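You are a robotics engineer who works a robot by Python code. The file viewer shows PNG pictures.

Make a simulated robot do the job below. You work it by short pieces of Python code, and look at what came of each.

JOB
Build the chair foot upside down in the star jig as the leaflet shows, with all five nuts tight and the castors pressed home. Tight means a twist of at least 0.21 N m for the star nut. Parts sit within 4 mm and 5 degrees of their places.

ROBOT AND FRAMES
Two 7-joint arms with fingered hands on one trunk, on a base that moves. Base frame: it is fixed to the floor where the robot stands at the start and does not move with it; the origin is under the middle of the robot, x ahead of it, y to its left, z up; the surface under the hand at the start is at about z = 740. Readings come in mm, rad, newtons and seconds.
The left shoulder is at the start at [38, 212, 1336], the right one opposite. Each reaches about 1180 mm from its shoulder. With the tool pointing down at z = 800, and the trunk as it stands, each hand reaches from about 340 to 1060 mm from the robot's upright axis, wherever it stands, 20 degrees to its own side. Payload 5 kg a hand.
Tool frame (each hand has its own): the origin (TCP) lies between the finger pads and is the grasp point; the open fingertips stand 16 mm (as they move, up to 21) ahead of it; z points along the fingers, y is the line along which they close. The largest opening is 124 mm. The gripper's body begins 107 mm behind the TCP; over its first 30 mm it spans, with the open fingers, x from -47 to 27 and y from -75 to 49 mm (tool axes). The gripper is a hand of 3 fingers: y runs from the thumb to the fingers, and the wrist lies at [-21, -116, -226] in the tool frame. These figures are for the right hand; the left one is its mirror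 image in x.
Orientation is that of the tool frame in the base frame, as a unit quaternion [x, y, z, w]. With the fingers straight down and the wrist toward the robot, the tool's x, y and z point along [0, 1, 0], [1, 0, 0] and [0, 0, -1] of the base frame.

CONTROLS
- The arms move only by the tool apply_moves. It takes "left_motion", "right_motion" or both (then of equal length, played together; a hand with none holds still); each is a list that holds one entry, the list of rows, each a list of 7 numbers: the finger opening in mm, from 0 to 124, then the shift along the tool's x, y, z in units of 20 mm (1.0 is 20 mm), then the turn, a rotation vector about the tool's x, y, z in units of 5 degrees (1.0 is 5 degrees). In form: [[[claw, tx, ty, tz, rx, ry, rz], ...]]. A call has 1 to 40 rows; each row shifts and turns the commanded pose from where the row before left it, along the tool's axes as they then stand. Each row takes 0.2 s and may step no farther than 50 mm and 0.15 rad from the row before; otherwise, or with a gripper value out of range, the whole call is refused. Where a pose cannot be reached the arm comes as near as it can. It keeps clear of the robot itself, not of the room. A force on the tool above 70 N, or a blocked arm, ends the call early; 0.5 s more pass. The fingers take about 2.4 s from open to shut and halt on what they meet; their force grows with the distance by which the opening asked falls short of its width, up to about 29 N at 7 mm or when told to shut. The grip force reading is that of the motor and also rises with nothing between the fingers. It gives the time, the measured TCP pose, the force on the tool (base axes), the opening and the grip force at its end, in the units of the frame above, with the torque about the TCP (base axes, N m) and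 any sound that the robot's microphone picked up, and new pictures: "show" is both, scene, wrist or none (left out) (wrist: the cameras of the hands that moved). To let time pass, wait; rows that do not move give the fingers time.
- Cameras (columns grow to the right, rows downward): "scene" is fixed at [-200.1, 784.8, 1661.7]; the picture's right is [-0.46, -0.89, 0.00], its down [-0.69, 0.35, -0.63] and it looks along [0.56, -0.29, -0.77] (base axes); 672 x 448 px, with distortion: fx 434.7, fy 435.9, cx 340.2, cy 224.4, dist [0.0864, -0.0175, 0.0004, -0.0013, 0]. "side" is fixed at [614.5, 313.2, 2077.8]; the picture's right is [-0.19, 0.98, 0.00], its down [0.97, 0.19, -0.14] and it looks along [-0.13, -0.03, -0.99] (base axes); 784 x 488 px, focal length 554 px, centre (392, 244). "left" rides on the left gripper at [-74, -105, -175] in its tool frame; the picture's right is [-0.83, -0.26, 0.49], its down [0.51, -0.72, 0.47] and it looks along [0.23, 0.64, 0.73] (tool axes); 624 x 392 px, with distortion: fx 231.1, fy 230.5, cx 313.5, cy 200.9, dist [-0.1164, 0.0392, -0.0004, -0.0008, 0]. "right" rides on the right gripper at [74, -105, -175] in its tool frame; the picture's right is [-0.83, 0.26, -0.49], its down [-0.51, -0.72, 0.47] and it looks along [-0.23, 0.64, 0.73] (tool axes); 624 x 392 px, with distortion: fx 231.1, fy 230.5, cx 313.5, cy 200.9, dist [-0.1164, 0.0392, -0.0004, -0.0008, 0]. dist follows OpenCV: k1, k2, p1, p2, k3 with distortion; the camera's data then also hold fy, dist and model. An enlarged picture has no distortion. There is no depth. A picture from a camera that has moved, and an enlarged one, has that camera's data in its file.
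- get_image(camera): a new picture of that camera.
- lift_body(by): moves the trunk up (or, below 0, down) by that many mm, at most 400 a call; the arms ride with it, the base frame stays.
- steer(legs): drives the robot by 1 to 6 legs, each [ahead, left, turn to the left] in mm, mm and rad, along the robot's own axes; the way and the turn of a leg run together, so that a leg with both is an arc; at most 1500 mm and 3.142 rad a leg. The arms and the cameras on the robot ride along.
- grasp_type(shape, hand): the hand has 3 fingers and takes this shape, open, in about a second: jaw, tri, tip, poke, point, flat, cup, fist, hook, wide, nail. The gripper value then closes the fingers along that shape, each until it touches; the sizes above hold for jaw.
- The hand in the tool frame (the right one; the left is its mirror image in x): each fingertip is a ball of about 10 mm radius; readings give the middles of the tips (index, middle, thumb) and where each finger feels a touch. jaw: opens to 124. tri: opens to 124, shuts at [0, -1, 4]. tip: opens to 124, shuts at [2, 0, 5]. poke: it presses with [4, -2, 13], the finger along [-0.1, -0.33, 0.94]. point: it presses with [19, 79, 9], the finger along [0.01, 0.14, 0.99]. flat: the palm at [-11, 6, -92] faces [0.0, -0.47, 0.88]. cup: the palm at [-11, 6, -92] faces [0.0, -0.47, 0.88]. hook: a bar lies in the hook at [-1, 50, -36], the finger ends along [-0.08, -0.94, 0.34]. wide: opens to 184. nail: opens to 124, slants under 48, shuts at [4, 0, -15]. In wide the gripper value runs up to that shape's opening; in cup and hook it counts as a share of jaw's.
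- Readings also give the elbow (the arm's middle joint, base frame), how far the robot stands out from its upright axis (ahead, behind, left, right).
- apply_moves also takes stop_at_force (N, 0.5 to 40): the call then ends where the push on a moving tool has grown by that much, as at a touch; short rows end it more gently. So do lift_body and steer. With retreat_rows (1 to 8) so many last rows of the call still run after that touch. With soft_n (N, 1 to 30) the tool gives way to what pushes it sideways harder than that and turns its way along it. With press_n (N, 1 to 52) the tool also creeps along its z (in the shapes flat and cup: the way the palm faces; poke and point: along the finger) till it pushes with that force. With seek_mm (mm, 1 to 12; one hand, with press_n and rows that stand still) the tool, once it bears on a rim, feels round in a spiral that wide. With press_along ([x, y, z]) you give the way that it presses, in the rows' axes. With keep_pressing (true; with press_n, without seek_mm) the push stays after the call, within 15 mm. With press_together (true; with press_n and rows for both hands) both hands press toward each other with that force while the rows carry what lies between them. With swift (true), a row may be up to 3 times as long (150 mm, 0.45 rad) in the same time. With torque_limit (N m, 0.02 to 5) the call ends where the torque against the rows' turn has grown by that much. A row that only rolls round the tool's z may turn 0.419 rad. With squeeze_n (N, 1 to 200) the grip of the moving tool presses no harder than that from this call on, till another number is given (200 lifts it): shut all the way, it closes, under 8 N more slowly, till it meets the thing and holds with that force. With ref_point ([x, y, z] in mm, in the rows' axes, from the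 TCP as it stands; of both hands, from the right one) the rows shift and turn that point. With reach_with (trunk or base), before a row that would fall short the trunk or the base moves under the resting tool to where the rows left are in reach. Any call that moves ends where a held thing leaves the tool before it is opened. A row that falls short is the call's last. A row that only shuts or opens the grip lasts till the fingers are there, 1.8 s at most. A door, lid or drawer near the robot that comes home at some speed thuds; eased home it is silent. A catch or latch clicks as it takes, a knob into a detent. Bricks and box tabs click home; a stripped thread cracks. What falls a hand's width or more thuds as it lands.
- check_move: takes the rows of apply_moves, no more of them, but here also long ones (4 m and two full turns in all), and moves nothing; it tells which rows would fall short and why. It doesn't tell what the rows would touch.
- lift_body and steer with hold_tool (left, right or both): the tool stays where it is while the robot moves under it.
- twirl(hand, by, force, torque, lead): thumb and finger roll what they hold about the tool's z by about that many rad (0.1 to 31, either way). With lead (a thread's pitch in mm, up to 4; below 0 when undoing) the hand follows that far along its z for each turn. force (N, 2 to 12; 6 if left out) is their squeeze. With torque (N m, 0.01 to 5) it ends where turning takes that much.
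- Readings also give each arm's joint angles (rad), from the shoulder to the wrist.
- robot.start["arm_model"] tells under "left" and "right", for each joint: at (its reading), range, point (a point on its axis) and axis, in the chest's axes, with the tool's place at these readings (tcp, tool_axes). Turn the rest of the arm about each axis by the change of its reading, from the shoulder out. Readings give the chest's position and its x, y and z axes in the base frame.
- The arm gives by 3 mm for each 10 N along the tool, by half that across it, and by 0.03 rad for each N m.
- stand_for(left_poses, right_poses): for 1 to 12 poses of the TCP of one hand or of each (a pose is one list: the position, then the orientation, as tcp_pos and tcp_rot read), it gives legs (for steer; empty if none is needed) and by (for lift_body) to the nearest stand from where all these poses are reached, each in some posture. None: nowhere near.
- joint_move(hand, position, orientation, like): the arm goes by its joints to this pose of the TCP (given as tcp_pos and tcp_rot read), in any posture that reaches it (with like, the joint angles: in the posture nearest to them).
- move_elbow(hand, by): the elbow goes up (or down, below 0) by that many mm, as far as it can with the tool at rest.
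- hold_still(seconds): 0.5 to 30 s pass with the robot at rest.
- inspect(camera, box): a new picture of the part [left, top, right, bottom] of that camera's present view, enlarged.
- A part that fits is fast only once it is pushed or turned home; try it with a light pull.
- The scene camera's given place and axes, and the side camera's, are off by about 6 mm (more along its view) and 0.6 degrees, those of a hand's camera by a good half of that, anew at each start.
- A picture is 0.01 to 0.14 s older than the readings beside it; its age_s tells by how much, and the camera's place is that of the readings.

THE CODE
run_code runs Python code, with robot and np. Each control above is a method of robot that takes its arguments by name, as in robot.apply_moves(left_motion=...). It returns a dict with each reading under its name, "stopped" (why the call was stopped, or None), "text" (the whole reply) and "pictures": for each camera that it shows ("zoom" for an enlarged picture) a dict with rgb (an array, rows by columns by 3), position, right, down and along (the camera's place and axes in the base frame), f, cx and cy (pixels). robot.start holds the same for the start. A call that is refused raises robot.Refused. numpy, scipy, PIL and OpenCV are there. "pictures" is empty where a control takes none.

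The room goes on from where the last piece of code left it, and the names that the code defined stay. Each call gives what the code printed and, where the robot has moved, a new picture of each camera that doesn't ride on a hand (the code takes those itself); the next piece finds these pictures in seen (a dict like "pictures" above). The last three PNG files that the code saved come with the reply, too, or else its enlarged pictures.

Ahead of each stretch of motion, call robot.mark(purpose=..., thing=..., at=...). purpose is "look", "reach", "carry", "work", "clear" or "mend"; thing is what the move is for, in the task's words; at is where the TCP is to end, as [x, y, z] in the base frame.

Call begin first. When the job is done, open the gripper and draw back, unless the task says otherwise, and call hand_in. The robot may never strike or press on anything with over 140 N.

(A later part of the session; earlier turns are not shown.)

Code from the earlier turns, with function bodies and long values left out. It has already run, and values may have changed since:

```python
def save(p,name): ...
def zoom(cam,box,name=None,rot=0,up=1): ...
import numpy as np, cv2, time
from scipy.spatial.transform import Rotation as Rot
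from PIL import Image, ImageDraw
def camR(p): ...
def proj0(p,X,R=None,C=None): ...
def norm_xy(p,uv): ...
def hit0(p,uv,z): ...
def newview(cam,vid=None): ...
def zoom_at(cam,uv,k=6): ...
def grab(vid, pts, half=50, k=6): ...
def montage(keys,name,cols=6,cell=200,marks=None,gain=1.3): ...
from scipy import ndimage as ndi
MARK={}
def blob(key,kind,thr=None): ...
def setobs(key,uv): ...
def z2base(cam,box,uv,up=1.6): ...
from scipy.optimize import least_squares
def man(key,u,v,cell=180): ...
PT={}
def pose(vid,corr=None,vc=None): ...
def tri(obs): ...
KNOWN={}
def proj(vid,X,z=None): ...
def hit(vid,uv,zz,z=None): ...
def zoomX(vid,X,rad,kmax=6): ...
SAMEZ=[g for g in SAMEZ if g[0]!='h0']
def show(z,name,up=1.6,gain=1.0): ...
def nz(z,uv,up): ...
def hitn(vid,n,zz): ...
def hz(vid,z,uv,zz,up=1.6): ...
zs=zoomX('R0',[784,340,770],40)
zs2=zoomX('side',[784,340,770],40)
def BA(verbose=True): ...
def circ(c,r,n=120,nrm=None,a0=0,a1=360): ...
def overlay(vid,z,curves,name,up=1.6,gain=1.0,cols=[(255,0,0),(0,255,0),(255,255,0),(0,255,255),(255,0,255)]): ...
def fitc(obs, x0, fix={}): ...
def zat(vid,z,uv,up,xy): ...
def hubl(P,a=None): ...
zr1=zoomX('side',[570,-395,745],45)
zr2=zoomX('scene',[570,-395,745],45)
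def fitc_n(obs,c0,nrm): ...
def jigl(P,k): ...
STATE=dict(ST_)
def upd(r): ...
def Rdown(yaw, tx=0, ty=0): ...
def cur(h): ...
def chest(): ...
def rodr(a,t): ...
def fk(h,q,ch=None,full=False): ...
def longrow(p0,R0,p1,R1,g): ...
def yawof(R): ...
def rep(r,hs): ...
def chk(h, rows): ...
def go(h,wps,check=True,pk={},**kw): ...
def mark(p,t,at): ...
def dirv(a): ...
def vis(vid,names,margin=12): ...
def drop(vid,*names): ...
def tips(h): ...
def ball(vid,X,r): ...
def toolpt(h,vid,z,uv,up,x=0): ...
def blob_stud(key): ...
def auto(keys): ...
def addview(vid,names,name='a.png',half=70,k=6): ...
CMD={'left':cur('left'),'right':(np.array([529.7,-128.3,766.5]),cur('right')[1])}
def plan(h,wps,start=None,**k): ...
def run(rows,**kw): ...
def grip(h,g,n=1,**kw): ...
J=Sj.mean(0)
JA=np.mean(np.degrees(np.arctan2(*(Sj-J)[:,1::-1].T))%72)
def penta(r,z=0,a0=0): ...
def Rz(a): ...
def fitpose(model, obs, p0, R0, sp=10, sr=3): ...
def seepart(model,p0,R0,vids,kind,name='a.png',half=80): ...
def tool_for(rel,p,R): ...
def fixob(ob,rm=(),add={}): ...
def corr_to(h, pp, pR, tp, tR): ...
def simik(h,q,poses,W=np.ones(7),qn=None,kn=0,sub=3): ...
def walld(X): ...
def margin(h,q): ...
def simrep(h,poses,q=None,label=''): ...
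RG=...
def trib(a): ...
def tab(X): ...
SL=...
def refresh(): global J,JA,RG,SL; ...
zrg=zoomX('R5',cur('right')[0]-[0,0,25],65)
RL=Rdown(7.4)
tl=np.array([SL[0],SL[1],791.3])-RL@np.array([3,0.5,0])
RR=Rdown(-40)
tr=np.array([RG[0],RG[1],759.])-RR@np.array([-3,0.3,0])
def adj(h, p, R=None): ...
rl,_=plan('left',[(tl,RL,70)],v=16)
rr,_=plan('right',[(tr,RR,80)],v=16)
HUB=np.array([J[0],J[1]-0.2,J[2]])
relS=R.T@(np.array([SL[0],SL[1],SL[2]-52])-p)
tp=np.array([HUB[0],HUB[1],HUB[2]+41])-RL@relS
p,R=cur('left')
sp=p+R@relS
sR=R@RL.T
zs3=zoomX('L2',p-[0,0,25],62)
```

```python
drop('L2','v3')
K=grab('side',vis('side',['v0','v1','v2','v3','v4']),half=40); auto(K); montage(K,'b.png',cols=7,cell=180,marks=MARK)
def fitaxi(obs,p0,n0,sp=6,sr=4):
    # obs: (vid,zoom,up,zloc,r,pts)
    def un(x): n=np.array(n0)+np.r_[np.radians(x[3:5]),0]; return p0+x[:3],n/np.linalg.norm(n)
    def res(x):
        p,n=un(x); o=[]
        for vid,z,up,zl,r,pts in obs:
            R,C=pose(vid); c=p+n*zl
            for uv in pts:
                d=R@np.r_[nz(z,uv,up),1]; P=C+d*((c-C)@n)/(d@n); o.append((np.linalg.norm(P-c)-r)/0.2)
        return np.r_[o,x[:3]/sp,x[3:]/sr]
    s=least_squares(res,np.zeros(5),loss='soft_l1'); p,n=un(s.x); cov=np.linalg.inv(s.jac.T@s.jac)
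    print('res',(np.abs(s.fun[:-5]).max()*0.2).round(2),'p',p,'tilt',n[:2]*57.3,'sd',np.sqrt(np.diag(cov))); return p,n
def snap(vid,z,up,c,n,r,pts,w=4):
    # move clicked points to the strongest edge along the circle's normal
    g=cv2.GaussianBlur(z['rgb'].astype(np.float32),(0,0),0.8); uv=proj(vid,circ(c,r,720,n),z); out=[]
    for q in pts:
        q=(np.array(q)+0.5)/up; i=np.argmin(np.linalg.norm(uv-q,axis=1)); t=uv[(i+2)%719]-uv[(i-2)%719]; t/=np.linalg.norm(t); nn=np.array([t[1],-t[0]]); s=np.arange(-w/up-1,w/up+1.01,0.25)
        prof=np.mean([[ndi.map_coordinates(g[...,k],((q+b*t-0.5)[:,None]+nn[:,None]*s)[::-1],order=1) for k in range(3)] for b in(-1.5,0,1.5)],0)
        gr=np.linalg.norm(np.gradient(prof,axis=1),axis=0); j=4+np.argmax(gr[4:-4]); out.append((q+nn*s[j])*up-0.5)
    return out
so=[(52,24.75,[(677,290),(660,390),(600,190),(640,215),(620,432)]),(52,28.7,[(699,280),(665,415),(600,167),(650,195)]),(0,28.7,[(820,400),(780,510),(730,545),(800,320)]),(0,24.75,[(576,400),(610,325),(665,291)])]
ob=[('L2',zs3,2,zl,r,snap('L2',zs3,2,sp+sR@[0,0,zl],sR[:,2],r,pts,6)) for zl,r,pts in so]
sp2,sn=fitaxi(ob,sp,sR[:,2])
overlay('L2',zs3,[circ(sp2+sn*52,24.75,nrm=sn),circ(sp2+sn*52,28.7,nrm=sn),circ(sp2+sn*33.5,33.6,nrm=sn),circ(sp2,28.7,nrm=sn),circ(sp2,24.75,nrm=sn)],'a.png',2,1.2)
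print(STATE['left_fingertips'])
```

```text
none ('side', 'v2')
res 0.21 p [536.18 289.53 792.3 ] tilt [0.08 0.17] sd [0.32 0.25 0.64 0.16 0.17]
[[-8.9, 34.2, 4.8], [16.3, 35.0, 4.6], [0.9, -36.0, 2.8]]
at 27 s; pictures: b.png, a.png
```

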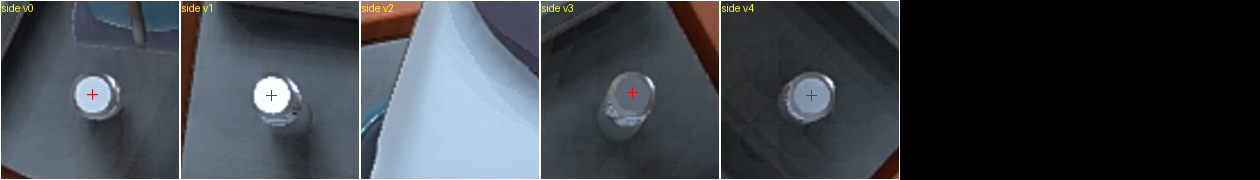

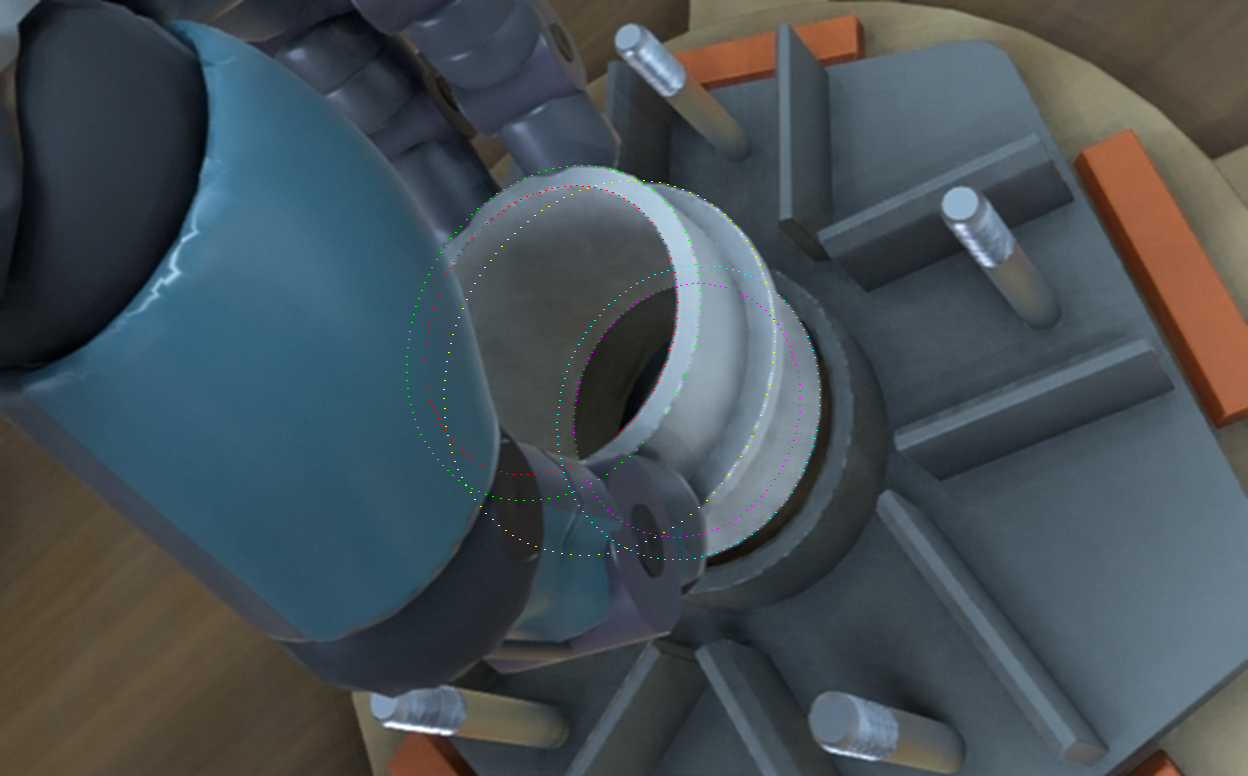

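```python
BA(verbose=['v0','v1','v2','v3','v4','s0']); refresh()
def hubfit():
    global HUB,HA
    V=np.array([PT['v%d'%i] for i in range(5)]); HUB=V.mean(0)-[0,0,66]; HA=np.mean(np.degrees(np.arctan2(*(V-HUB)[:,1::-1].T))%72); print('hub',HUB,HA,np.linalg.norm((V-HUB)[:,:2],axis=1))
hubfit()
sp2,sn=fitaxi(ob,sp,sR[:,2])
d=np.r_[(HUB-sp2)[:2],0]; p,R=CMD['left']; print(d)
mark('carry','sleeve',p+d-[0,0,42])
r=go('left',[(p+d-[0,0,4],None,None,2),(p+d-[0,0,44],None,None)],pk=dict(v=6),stop_at_force=5)
newview('left','L3'); z=zoomX('L3',HUB+[0,0,40],62)
overlay('L3',z,[circ(HUB+[0,0,52],24.75),circ(HUB+[0,0,33.5],33.6),circ(HUB+[0,0,30],34)],'a.png',2,1.2)
```

```text
rms mm 0.073 cost 50.4 n 126
worst [(('scene', 'u0'), [0.3, -0.2]), (('scene', 'u1'), [0.1, -0.3]), (('scene', 'n2'), [0.0, 0.3]), (('L0', 'n5'), [-0.1, -0.2])]
scene [-3.26 -1.03 -6.38 -3.09  0.64 -2.99]
side [-3.58  8.17  3.74 -1.89 -1.89  2.82]
left [ 5.38 -3.81 -3.53  1.98 -4.25 -6.36]
right [ 1.37 -1.68  3.13  0.22  0.39 10.66]
L0 [-0.21 -0.74  0.02  0.14 -0.04  0.14]
L1 [ 0.91  0.99 -0.62  0.24 -0.29 -0.08]
L2 [ 0.06 -0.78  0.1  -0.32  0.19 -0.1 ]
R0 [ 0.13 -1.28 -0.16 -0.5   0.14  0.51]
R1 [-0.19 -0.24 -0.88 -0.08  0.32 -0.59]
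R2 [ 0.31  0.91  0.81  0.5  -0.55  0.52]
R3 [ 0.12 -0.15  0.51 -0.08  0.02 -0.4 ]
R5 [-0.18  0.53  0.16  0.17  0.09  0.03]
s0 [359.94 223.09 752.21] [0.64 0.57 1.96]
v0 [605.53 275.07 818.38] [0.69 0.62 1.99]
v1 [541.85 222.78 818.36] [0.64 0.59 2.  ]
v2 [472.7  266.97 818.37] [0.68 0.65 2.  ]
v3 [493.   346.99 818.37] [0.74 0.64 2.  ]
v4 [575.5  351.85 818.37] [0.74 0.66 2.  ]
[536.89 292.44 752.2 ] 57.395252068513265 [783.44 340.49 792.73  24.8 ] [ 573.04 -398.12  747.64   34.26]
hub [537.71 292.73 752.37] 57.461882616604726 [70.08 70.07 69.93 70.31 70.16]
res 0.21 p [535.93 290.43 792.62] tilt [0.04 0.14] sd [0.32 0.25 0.64 0.16 0.17]
[1.79 2.3  0.  ]
STOPPED: stopped in row 5 (left hand): the force on the tool changed by as much as was asked; the commanded pose now lies on the row's line, as far along as the tool got
left t 28.5 p [536.9 292.9 832.7] yaw 7.29 z [-0.01  0.16] F [-0.5, 0.9, -0.6] T [0.0, 0.02, -0.04] gap 48.6 grip 10.7 q [ 0.24  0.78 -0.3   2.21  0.29 -1.32  0.78] el [55.8, 540.0, 987.0]
  | left_touch: [[-7.5, 27.0, 4.9], [11.8, 26.4, 5.1], [-1.1, -27.6, 2.9]] | left joints allow a turn about the tool's z of: [4.189, -2.094] | stopped in row 5 (left hand): the force on the tool changed by as much as was asked; the commanded pose now lies on the row's line, as far along as the tool got
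at 28 s; pictures: scene, side, a.png
```

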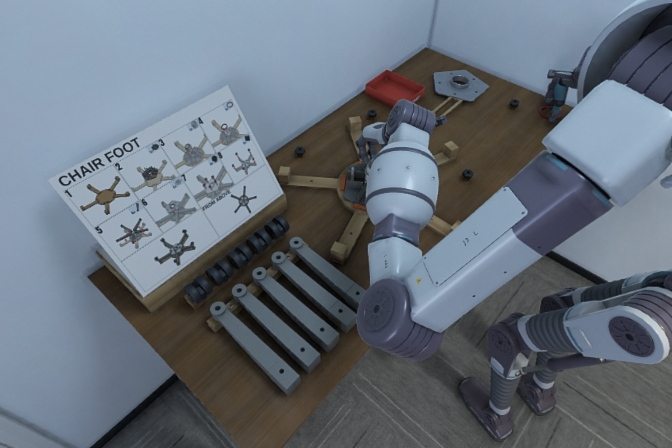

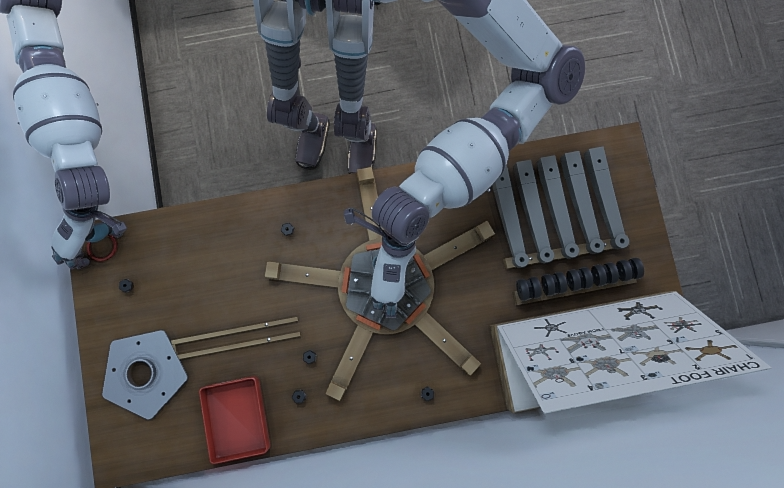

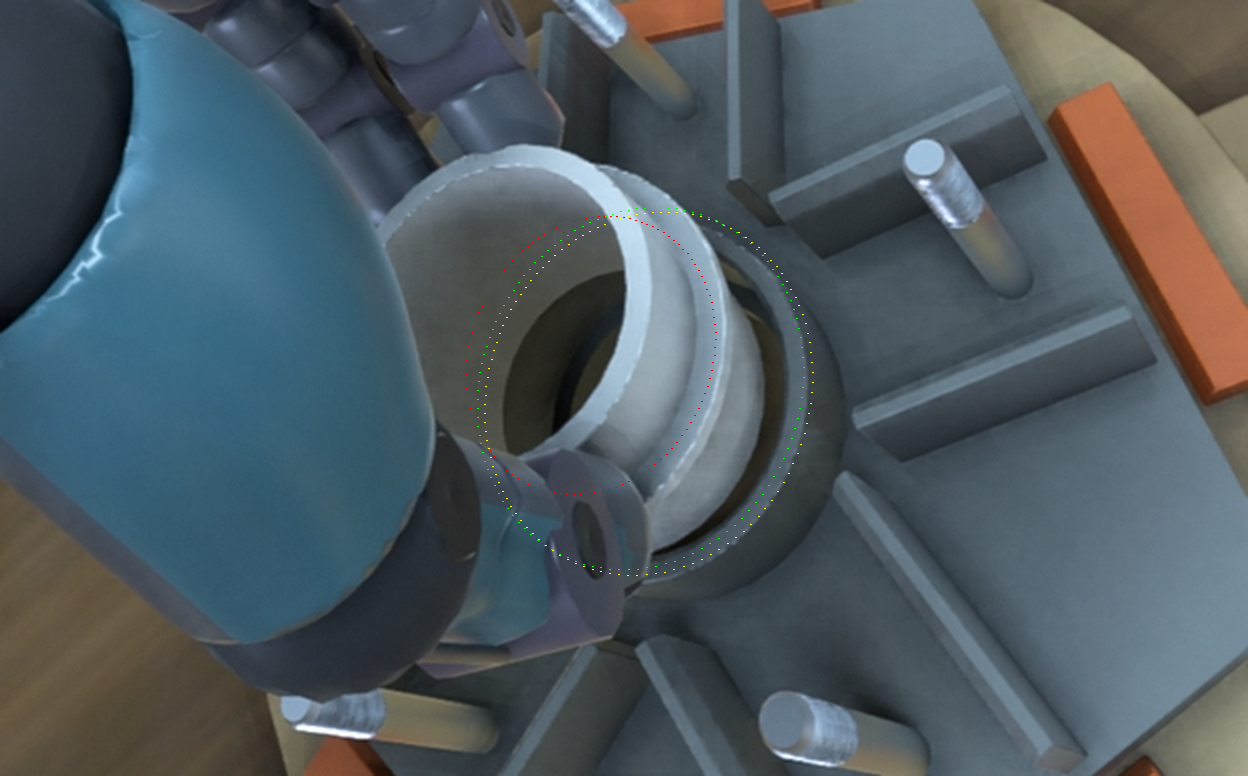

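```python
z3=z; p,R=cur('left'); s0_=sp2+(p-np.array([536.2,290,843]))
so=[(52,24.75,[(625,270),(608,375),(545,166),(590,197),(565,420)]),(52,28.7,[(650,270),(615,400),(540,145),(600,178)]),(0,28.7,[(764,400),(730,495),(680,540),(745,320)]),(0,24.75,[(504,400),(540,318),(605,273)])]
ob=[('L3',z3,2,zl,r,snap('L3',z3,2,s0_+[0,0,zl],[0,0,1],r,pts,5)) for zl,r,pts in so]
sp3,sn3=fitaxi(ob,s0_,np.array([0,0,1.]))
ob2=[('L3',z3,2,0,29.6,snap('L3',z3,2,HUB+[0,0,30],[0,0,1],29.6,[(785,380),(760,290),(745,497),(690,546)],4)),('L3',z3,2,0,34,snap('L3',z3,2,HUB+[0,0,30],[0,0,1],34,[(807,380),(775,275),(760,510),(690,568)],4))]
cp,cn=fitaxi(ob2,HUB+[0,0,30],np.array([0,0,1.]),sr=0.05)
overlay('L3',z3,[circ(sp3+sn3*52,24.75,nrm=sn3),circ(sp3,28.7,nrm=sn3),circ(sp3,24.75,nrm=sn3),circ(cp,29.6),circ(cp,34)],'a.png',2,1.2)
print(STATE['left_fingertips'],CMD['left'][0])
```

```text
res 0.2 p [536.31 297.04 783.3 ] tilt [-0.24 -2.  ] sd [0.32 0.25 0.64 0.18 0.15]
res 0.58 p [537.19 293.87 780.55] tilt [0. 0.] sd [0.89 0.74 2.9  0.05 0.05]
[[-8.9, 34.2, 4.8], [14.6, 33.6, 4.3], [0.9, -36.0, 2.8]] [536.9 292.9 832.7]
at 28 s; pictures: a.png
```

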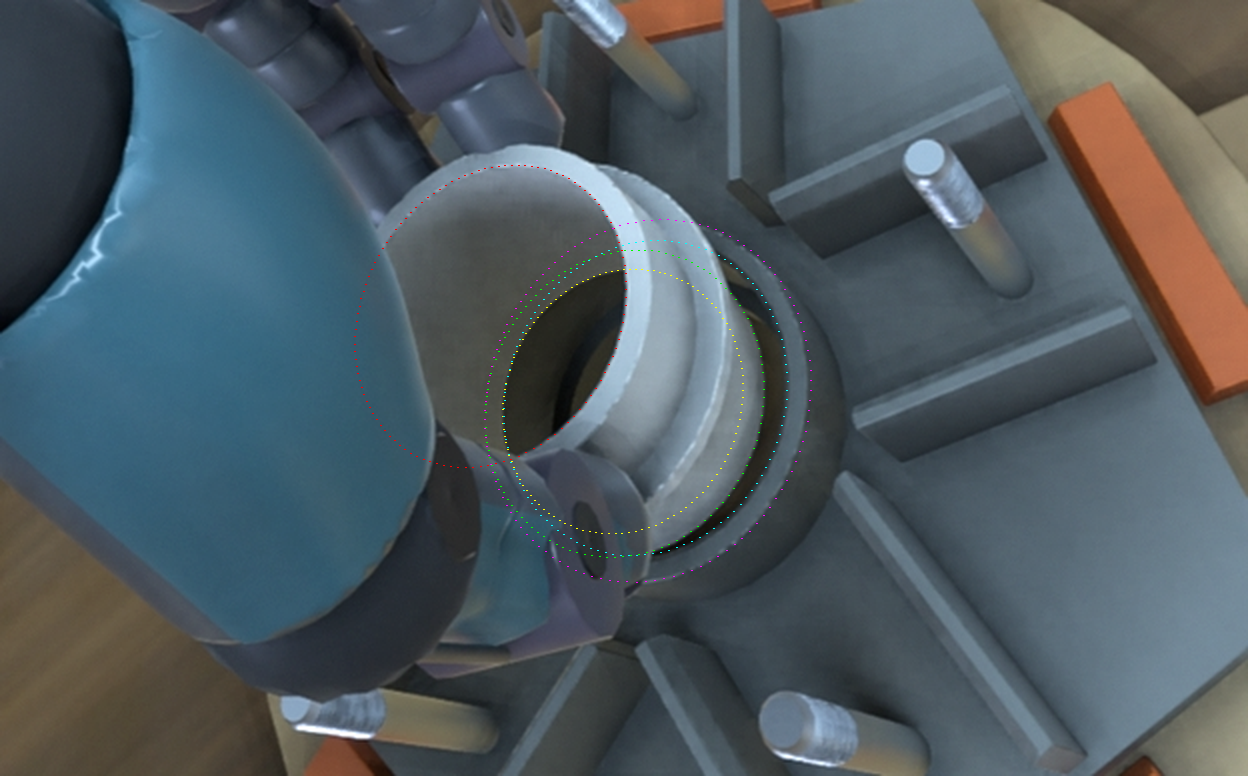

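```python
def Rn(n):
    ax=np.cross([0,0,1.],n); s=np.linalg.norm(ax); return np.eye(3) if s<1e-9 else Rot.from_rotvec(ax/s*np.arcsin(s)).as_matrix()
def edgefit(vid,z,arcs,p0,n0,w=5,it=3,sp=5,sr=3,show_=None,up=2):
    # arcs: (zloc,r,a0,a1) with base-frame angles; snaps to edges and fits an axisymmetric pose
    p,n=np.array(p0,float),np.array(n0,float)
    for k in range(it):
        ob=[]
        for zl,r,a0,a1 in arcs:
            uv=proj(vid,circ(p+n*zl,r,max(4,int(abs(a1-a0)/8)),n,a0,a1),z)*up-0.5
            ob.append((vid,z,up,zl,r,snap(vid,z,up,p+n*zl,n,r,uv,w if k==0 else max(3,w/2))))
        if k<it-1:
            import io,contextlib
            with contextlib.redirect_stdout(io.StringIO()): p,n=fitaxi(ob,p,n,sp,sr)
        else: p,n=fitaxi(ob,p,n,sp,sr)
    if show_:
        im=overlay(vid,z,[circ(p+n*zl,r,nrm=n) for zl,r,_,_ in arcs],show_,up,1.2); d=ImageDraw.Draw(im)
        for o in ob:
            for u,v in o[5]: d.ellipse([u-2,v-2,u+2,v+2],outline=(255,128,0))
        im.save(show_)
    return p,n
for zl,r,pts in so: print(zl,r,[round(np.degrees(np.arctan2(*(hz('L3',z3,uv,sp3[2]+zl,2)-sp3)[1::-1]))) for uv in pts])
a,Ra=corr_to('left',sp3,Rn(sn3),np.array([537.5,293.3,785.3]),Rn((sn3+np.array([0,0,1.]))/2))
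mark('mend','sleeve',a)
r=go('left',[(CMD['left'][0]+[0,-0.5,2],None,None,1),(a,Ra,None)],pk=dict(v=4))
newview('left','L4'); z4=zoomX('L4',HUB+[0,0,40],62)
sp4,sn4=edgefit('L4',z4,[(52,24.75,-150,-10),(52,28.7,-140,-20),(0,28.7,-160,-60),(0,24.75,20,110)],[537.5,293.3,785.3],sn3/2+[0,0,.5],w=10,show_='a.png')
cp4,_=edgefit('L4',z4,[(0,29.6,-165,-60),(0,34,-165,-60)],HUB+[0,0,30],[0,0,1.],w=6,sr=0.05,show_='b.png')
```

```text
52 24.75 [-97, -131, -40, -65, -151]
52 28.7 [-99, -136, -35, -62]
0 28.7 [-110, -145, -168, -79]
0 24.75 [74, 33, -6]
left t 29.6 p [539.4 290.4 834.3] yaw 7.29 z [ 0.05 -0.81] F [0.8, -0.8, -0.6] T [0.01, 0.05, 0.01] gap 48.6 grip 10.6 q [ 0.24  0.78 -0.29  2.21  0.31 -1.32  0.78] el [57.8, 542.1, 988.3]
  | left_touch: [[-7.0, 27.8, 5.0], [12.1, 27.1, 5.3], [-1.7, -27.8, 3.0]] | left joints allow a turn about the tool's z of: [4.189, -1.92]
res 1.04 p [539.97 291.96 785.09] tilt [-0.73 -0.17] sd [0.21 0.16 0.38 0.12 0.09]
res 0.74 p [540.14 295.55 775.85] tilt [-0.    0.01] sd [0.9  0.7  2.73 0.05 0.05]
at 30 s; pictures: scene, side, a.png, b.png
```

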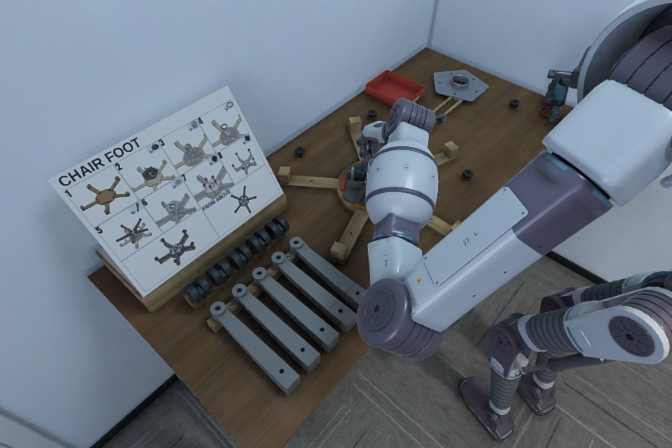

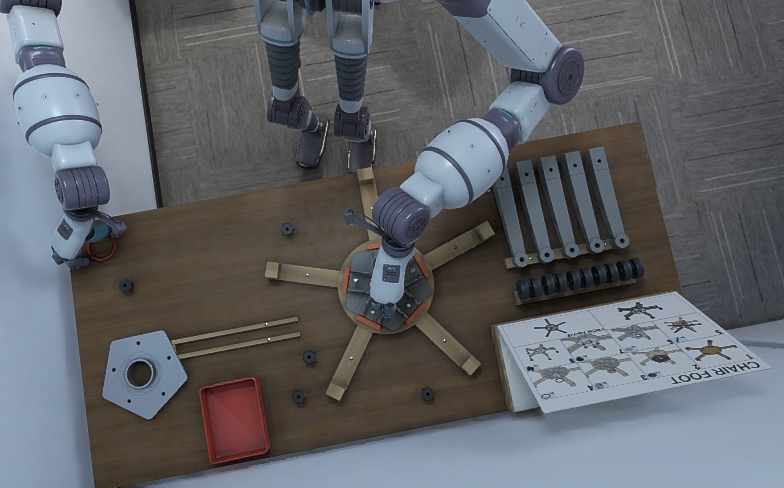

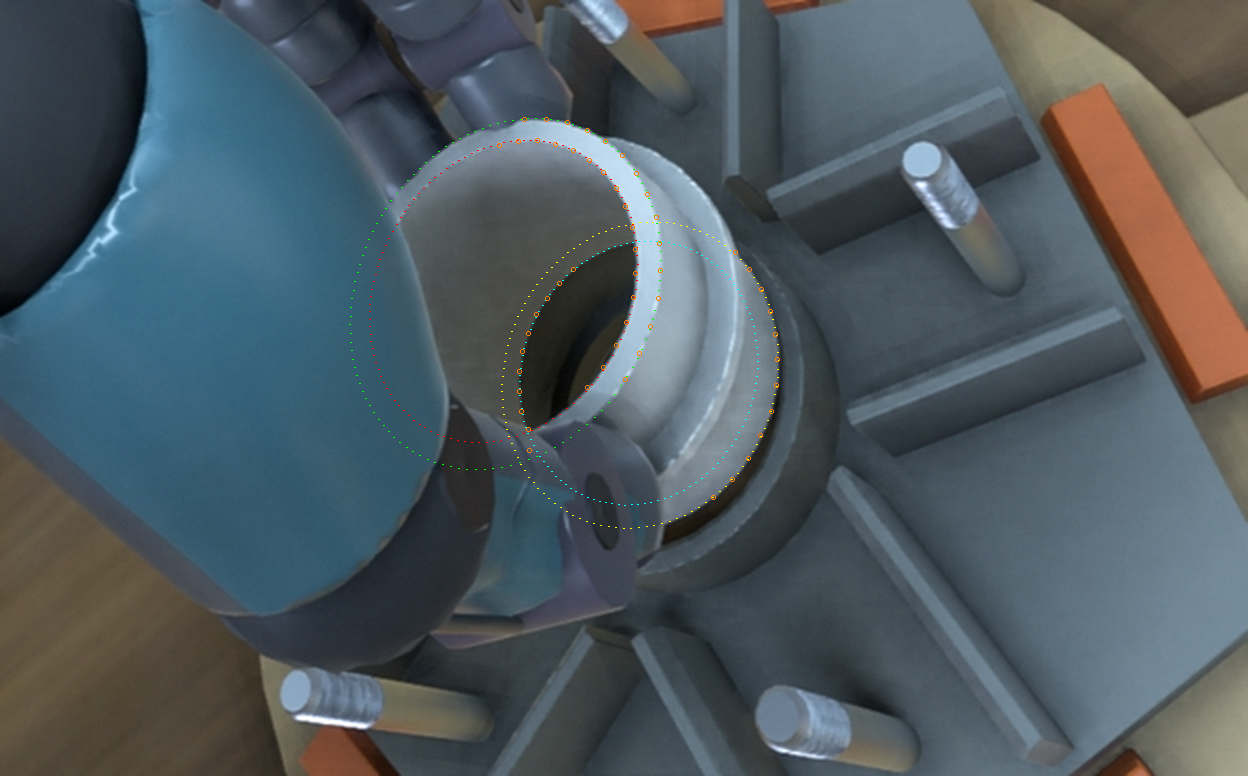

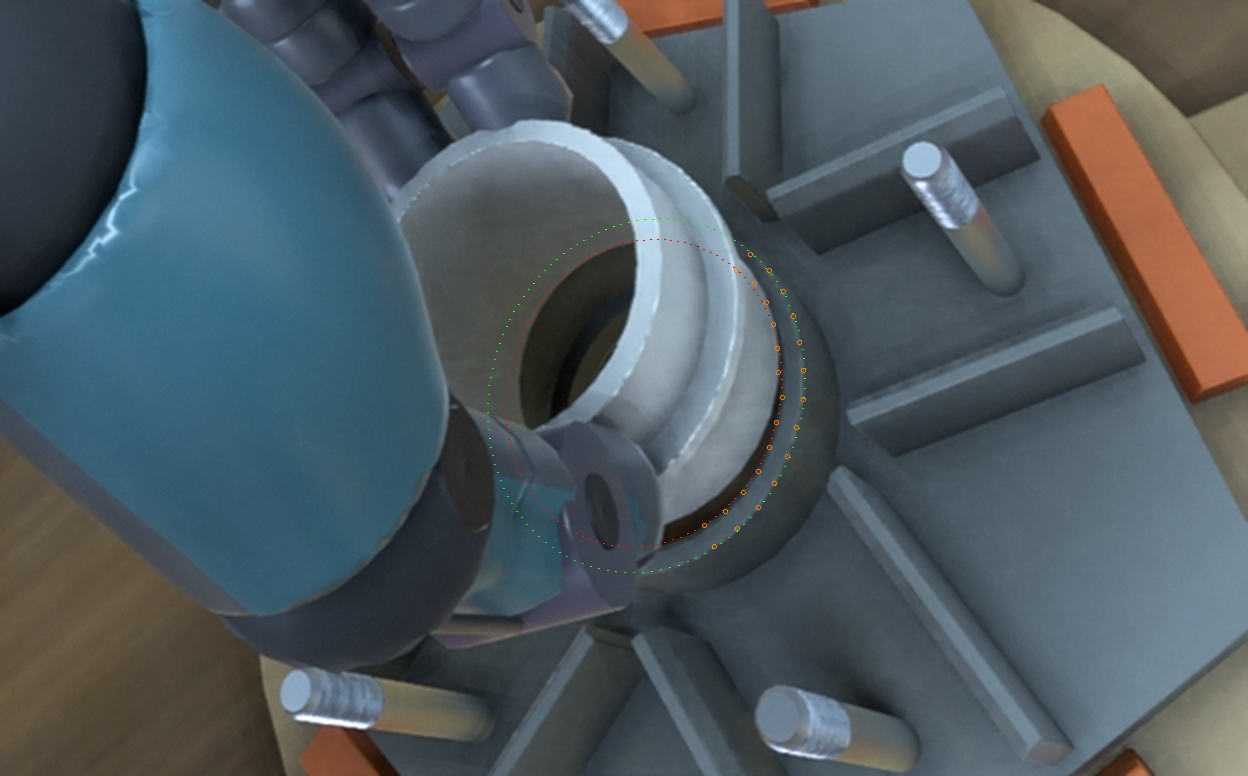

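```python
p,R=CMD['left']
mark('carry','sleeve',[537.6,292.8,802])
r=go('left',[(p+[-1.7,0.6,-1.5],None,None)],pk=dict(v=4))
r=run({'left':[[46,0,0,0,0,0,0]]*3},press_n=6,seek_mm=4)
newview('left','L5'); z=zoomX('L5',HUB+[0,0,40],62)
overlay('L5',z,[circ(HUB+[0,0,52],24.75),circ(HUB+[0,0,33.5],33.6),circ(HUB+[0,0,30],34)],'a.png',2,1.2)
```

```text
left t 30.5 p [537.3 290.2 833.8] yaw 7.29 z [ 0.05 -0.81] F [-0.5, -0.3, -0.5] T [-0.01, -0.02, -0.01] gap 47.7 grip 12.5 q [ 0.24  0.78 -0.29  2.21  0.31 -1.31  0.78] el [54.0, 538.9, 987.3]
  | left_touch: [[-7.1, 26.9, 5.0], [12.0, 26.7, 5.1], [-1.3, -28.2, 3.8]] | left joints allow a turn about the tool's z of: [4.189, -1.92]
left t 49.1 p [532.9 291.4 809.8] yaw 7.29 z [ 0.14 -0.88] F [2.0, -0.6, 3.2] T [0.02, 0.0, 0.0] gap 49.8 grip 14.8 q [ 0.2   0.76 -0.29  2.18  0.27 -1.27  0.77] el [43.2, 532.9, 980.2]
  | left_mean force: [-0.06, 0.97, 2.85] | left_touch: [[-6.9, 27.9, 5.0], [12.6, 27.2, 5.1], [-1.9, -27.1, 3.5]] | right_mean force: [0.03, -0.06, -0.02] | left joints allow a turn about the tool's z of: [4.189, -2.094] | the left tool went since the first touch: [-2.8, -0.2, -1.0]
at 49 s; pictures: scene, side, a.png
```

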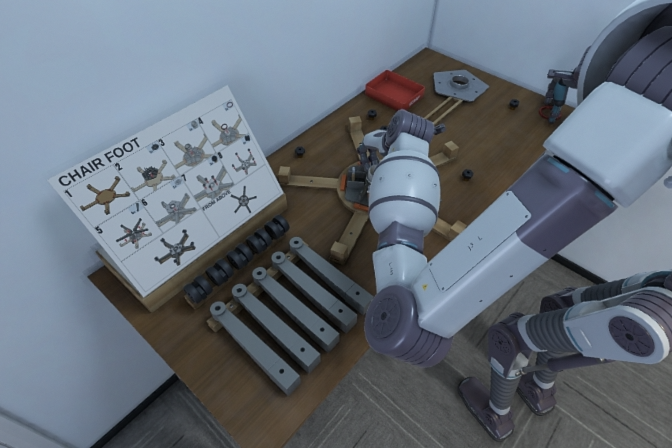

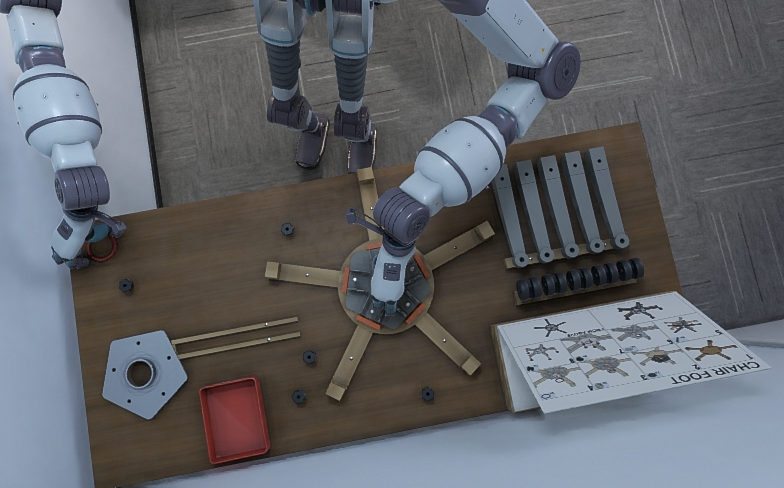

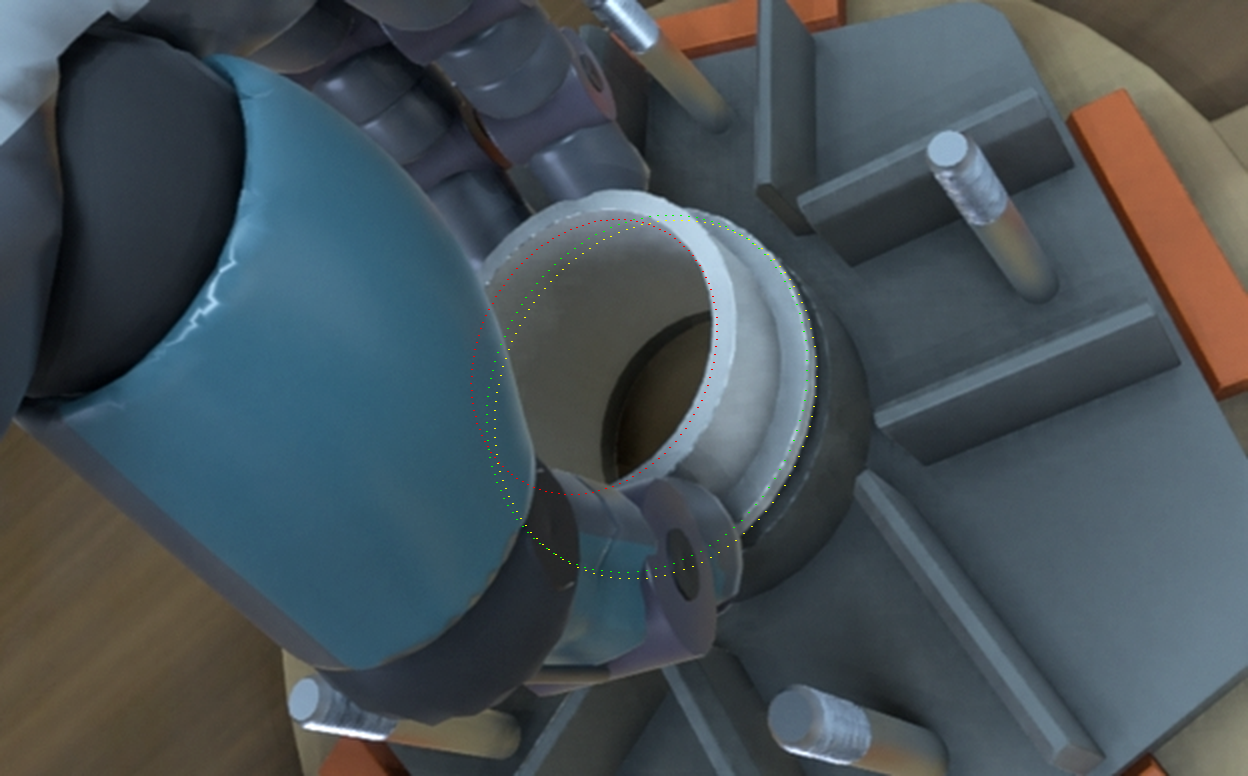

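```python
sp5,sn5=edgefit('L5',z,[(52,24.75,-150,-10),(52,28.7,-140,-20),(0,24.75,10,80)],[537,292.8,760],[0,0,1.],w=10,show_='a.png')
p,R=cur('left')
mark('clear','sleeve',p+[3,0,40])
r=run({'left':[[64,*(R.T@np.array([2.5,0,0.8])/20),0,0,0],[64,0,0,0,0,0,0]]})
print(STATE['left_fingertips'])
mark('reach','ring',cur('right')[0]-[0,0,4])
r=run({'right':[[80,0,0,0,0,0,0]]*4},press_n=3); print(STATE['right_fingertips'])
newview('right','R6'); zrg=zoomX('R6',RG[:3],60)
overlay('R6',zrg,[circ(RG[:3],34.3),circ(RG[:3],29.6)]+[ball('R6',X,10) for X in tips('right')],'b.png',2)
```

```text
res 0.33 p [535.28 290.65 760.03] tilt [ 0.04 -0.23] sd [0.55 0.4  0.96 0.15 0.15]
left t 50.0 p [535.3 289.1 809.1] yaw 7.29 z [-0.11 -0.82] F [0.1, 0.1, 0.5] T [0.01, 0.03, -0.01] gap 54.7 grip 0.1 q [ 0.21  0.76 -0.29  2.17  0.28 -1.27  0.77] el [44.8, 532.6, 978.9]
  | left joints allow a turn about the tool's z of: [4.189, -2.094]
[[-7.5, 36.7, 4.5], [15.9, 36.6, 4.7], [-1.2, -38.1, 2.7]]
right t 51.1 p [ 575.9 -396.4  755.9] yaw -39.84 z [ 0.04 -0.36] F [-0.8, 0.2, 2.3] T [-0.1, -0.06, -0.02] gap 80.7 grip 0.1 q [ 0.33  0.82 -0.42  1.96  0.13 -1.4   1.31] el [84.7, -551.4, 1000.3]
  | left_mean force: [0.16, -0.1, 0.17] | right_mean force: [0.02, 0.04, 0.35] | right_touch: [-, [-10.1, 49.0, 15.8], [4.7, -58.0, 15.4]] | right joints allow a turn about the tool's z of: [0.873, -4.363]
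[[7.9, 49.7, 4.8], [-15.9, 49.9, 4.3], [0.6, -51.1, 3.9]]
at 51 s; pictures: scene, side, a.png, b.png
```

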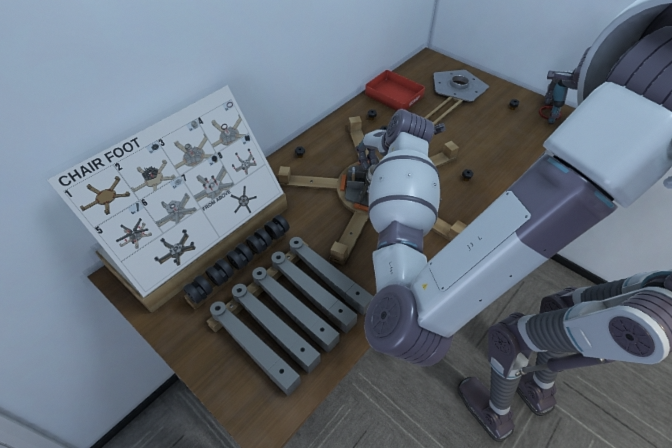

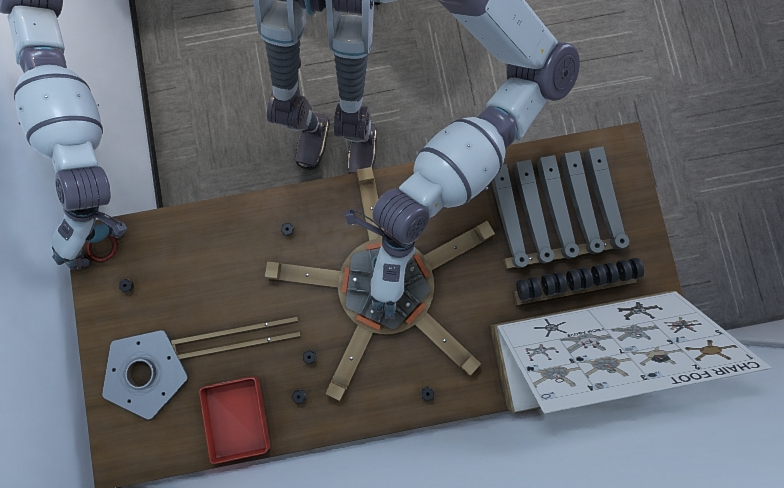

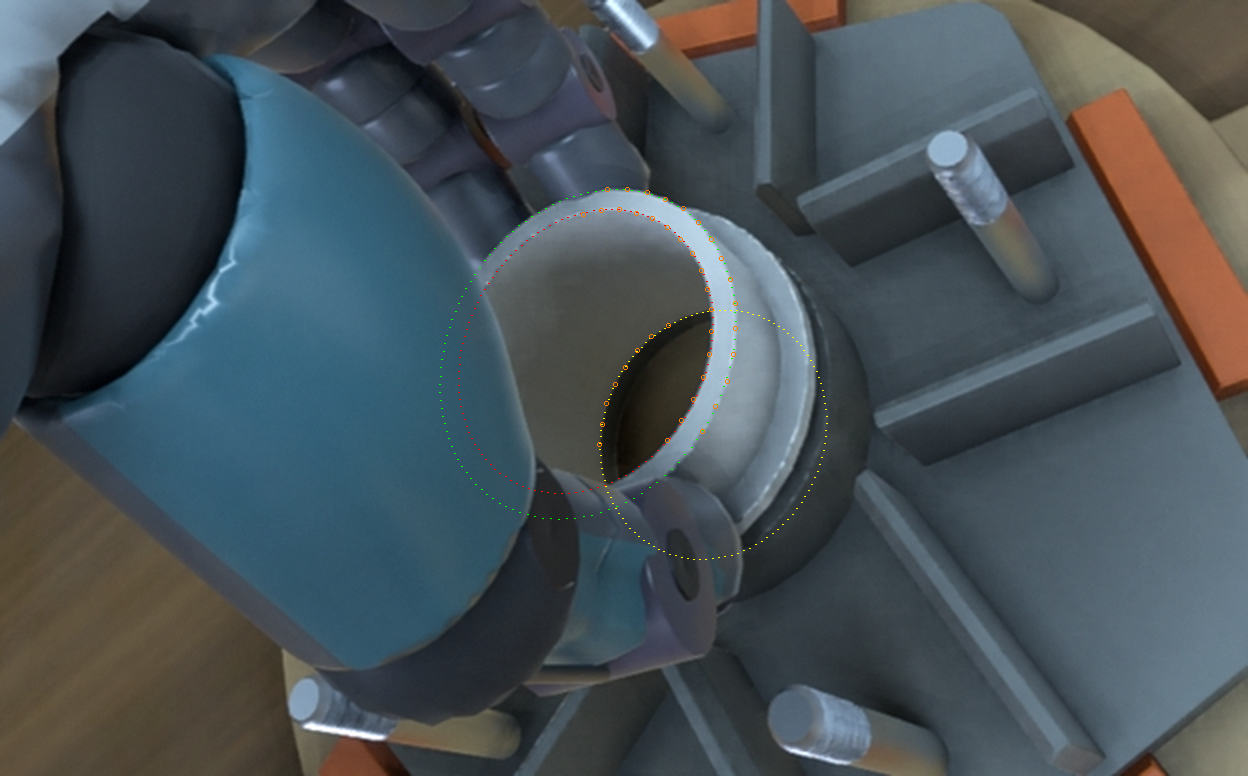

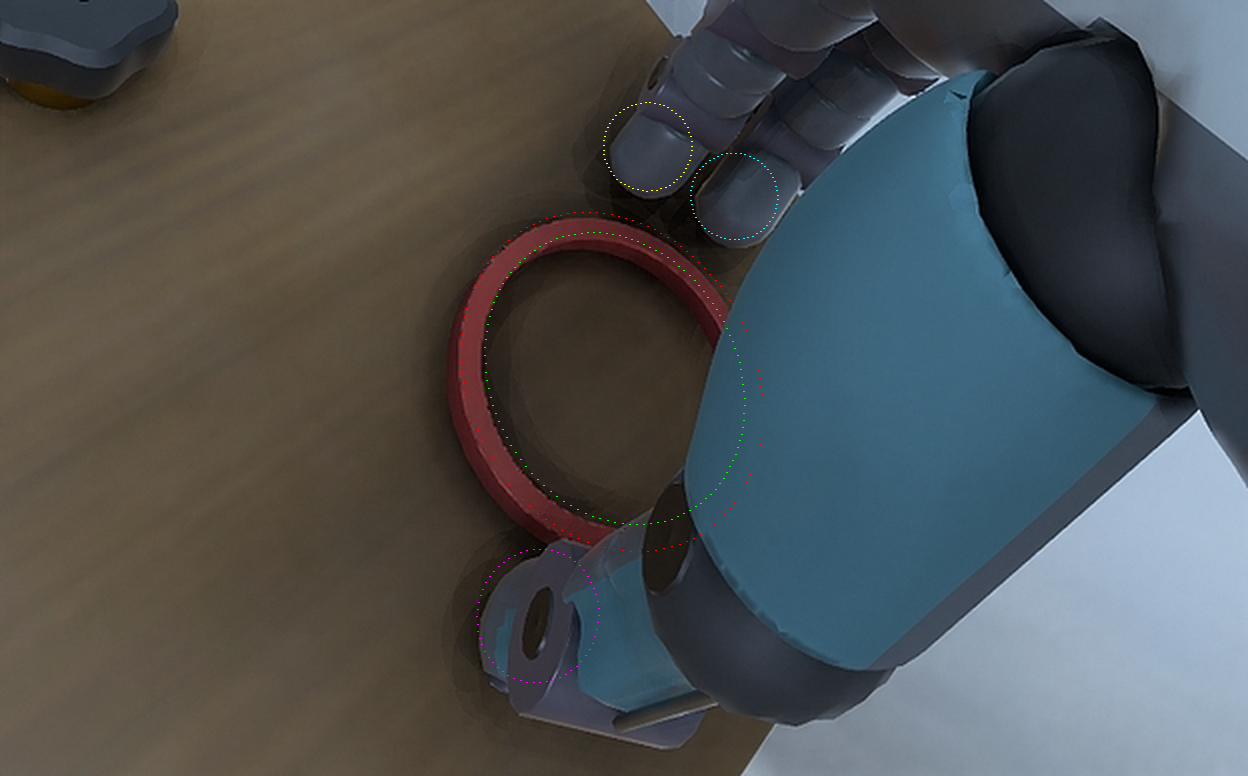

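```python
KNOWN['u0']=(np.array([590,-132,806.0]),np.array([1e3,1e3,0.4]))
r=run({'right':[[55,0,0,0,0,0,0]]},press_n=3,squeeze_n=8); print(STATE['right_fingertips'],STATE['left_fingertips'],STATE['left_finger_gap'])
newview('right','R7'); zrg=zoomX('R7',RG[:3],60)
overlay('R7',zrg,[circ(RG[:3]-[0,0,1],34.3),circ(RG[:3]-[0,0,1],29.6)]+[ball('R7',X,10) for X in tips('right')],'b.png',2)
# which ways can the left arm lay the five legs?
BA(verbose=False); refresh(); hubfit()
```

```text
right t 51.8 p [ 575.6 -396.   756.3] yaw -39.84 z [-0.01 -0.26] F [-0.3, 1.2, 4.1] T [-0.02, -0.03, 0.02] gap 66.1 grip 8.3 q [ 0.33  0.82 -0.42  1.96  0.13 -1.4   1.31] el [84.7, -551.4, 1000.3]
  | right_touch: [[13.6, 45.2, 15.9], [-10.0, 38.5, 16.0], [4.8, -48.7, 16.0]] | right joints allow a turn about the tool's z of: [0.873, -4.363]
[[7.7, 42.0, 5.5], [-16.9, 41.2, 4.8], [0.5, -44.3, 4.4]] [[-8.2, 42.3, 4.9], [16.0, 41.4, 4.7], [-0.3, -42.8, 2.6]] 63.1
rms mm 0.073 cost 50.6 n 126
worst [(('scene', 'u0'), [0.3, -0.2]), (('scene', 'u1'), [0.1, -0.3]), (('scene', 'n2'), [0.0, 0.3]), (('L0', 'n5'), [-0.1, -0.2])]
scene [-3.3  -1.02 -6.36 -3.13  1.02 -2.47]
side [-3.59  8.19  3.76 -1.91 -1.8   3.47]
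left [ 5.34 -3.77 -3.49  2.28 -3.96 -5.85]
right [ 1.35 -1.68  3.15 -0.11  0.69 11.17]
[536.91 292.45 751.52] 57.39419604957186 [783.47 340.5  792.05  24.8 ] [ 573.05 -398.12  746.95   34.26]
hub [537.74 292.75 751.71] 57.46016294811907 [70.08 70.07 69.93 70.31 70.16]
at 52 s; pictures: scene, side, b.png
```

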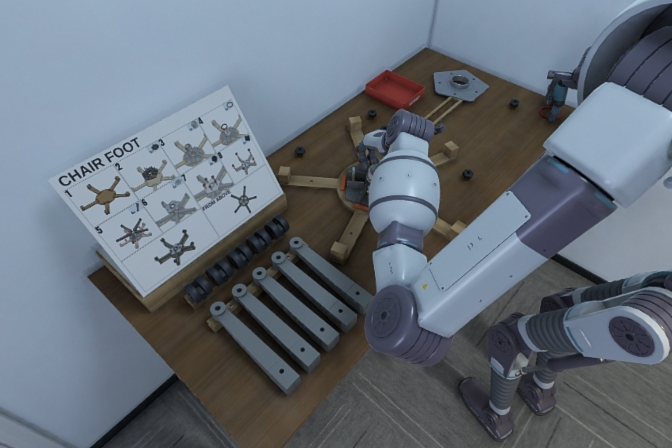

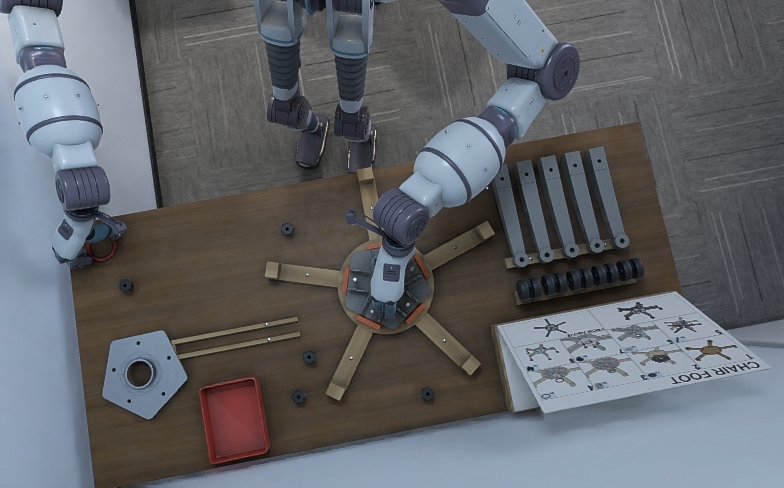

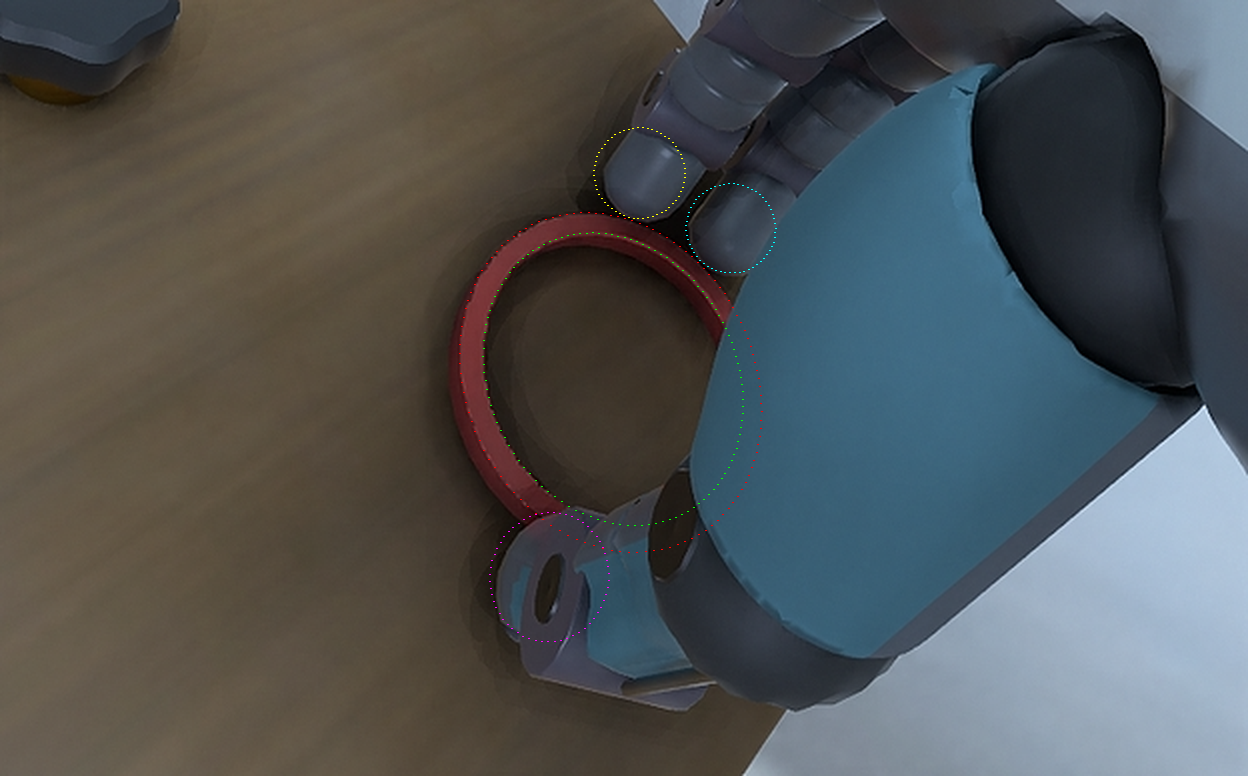

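```python
r=run({'right':[[55,0,0,0,0,0,0]]*4},press_n=1,squeeze_n=10); print(STATE['right_fingertips'])
newview('right','R8'); zrg=zoomX('R8',RG[:3],60)
overlay('R8',zrg,[circ(RG[:3],34.3),circ(RG[:3],29.6)]+[ball('R8',X,10) for X in tips('right')],'b.png',2)
```

```text
right t 53.1 p [ 574.  -396.2  759.7] yaw -40.05 z [ 0.05 -0.1 ] F [0.2, -0.1, 3.7] T [0.0, 0.02, 0.02] gap 52.7 grip 2.0 q [ 0.33  0.82 -0.42  1.96  0.13 -1.41  1.31] el [82.9, -554.2, 999.9]
  | left_mean force: [0.14, -0.24, -0.3] | right_mean force: [-0.22, -0.18, 3.68] | right_touch: [[7.9, 33.1, 12.6], [-13.0, 31.8, 13.6], [0.2, -32.8, 12.2]] | right joints allow a turn about the tool's z of: [0.873, -4.363]
[[7.9, 35.1, 4.5], [-16.1, 35.8, 4.5], [0.2, -35.7, 3.9]]
at 53 s; pictures: scene, side, b.png
```

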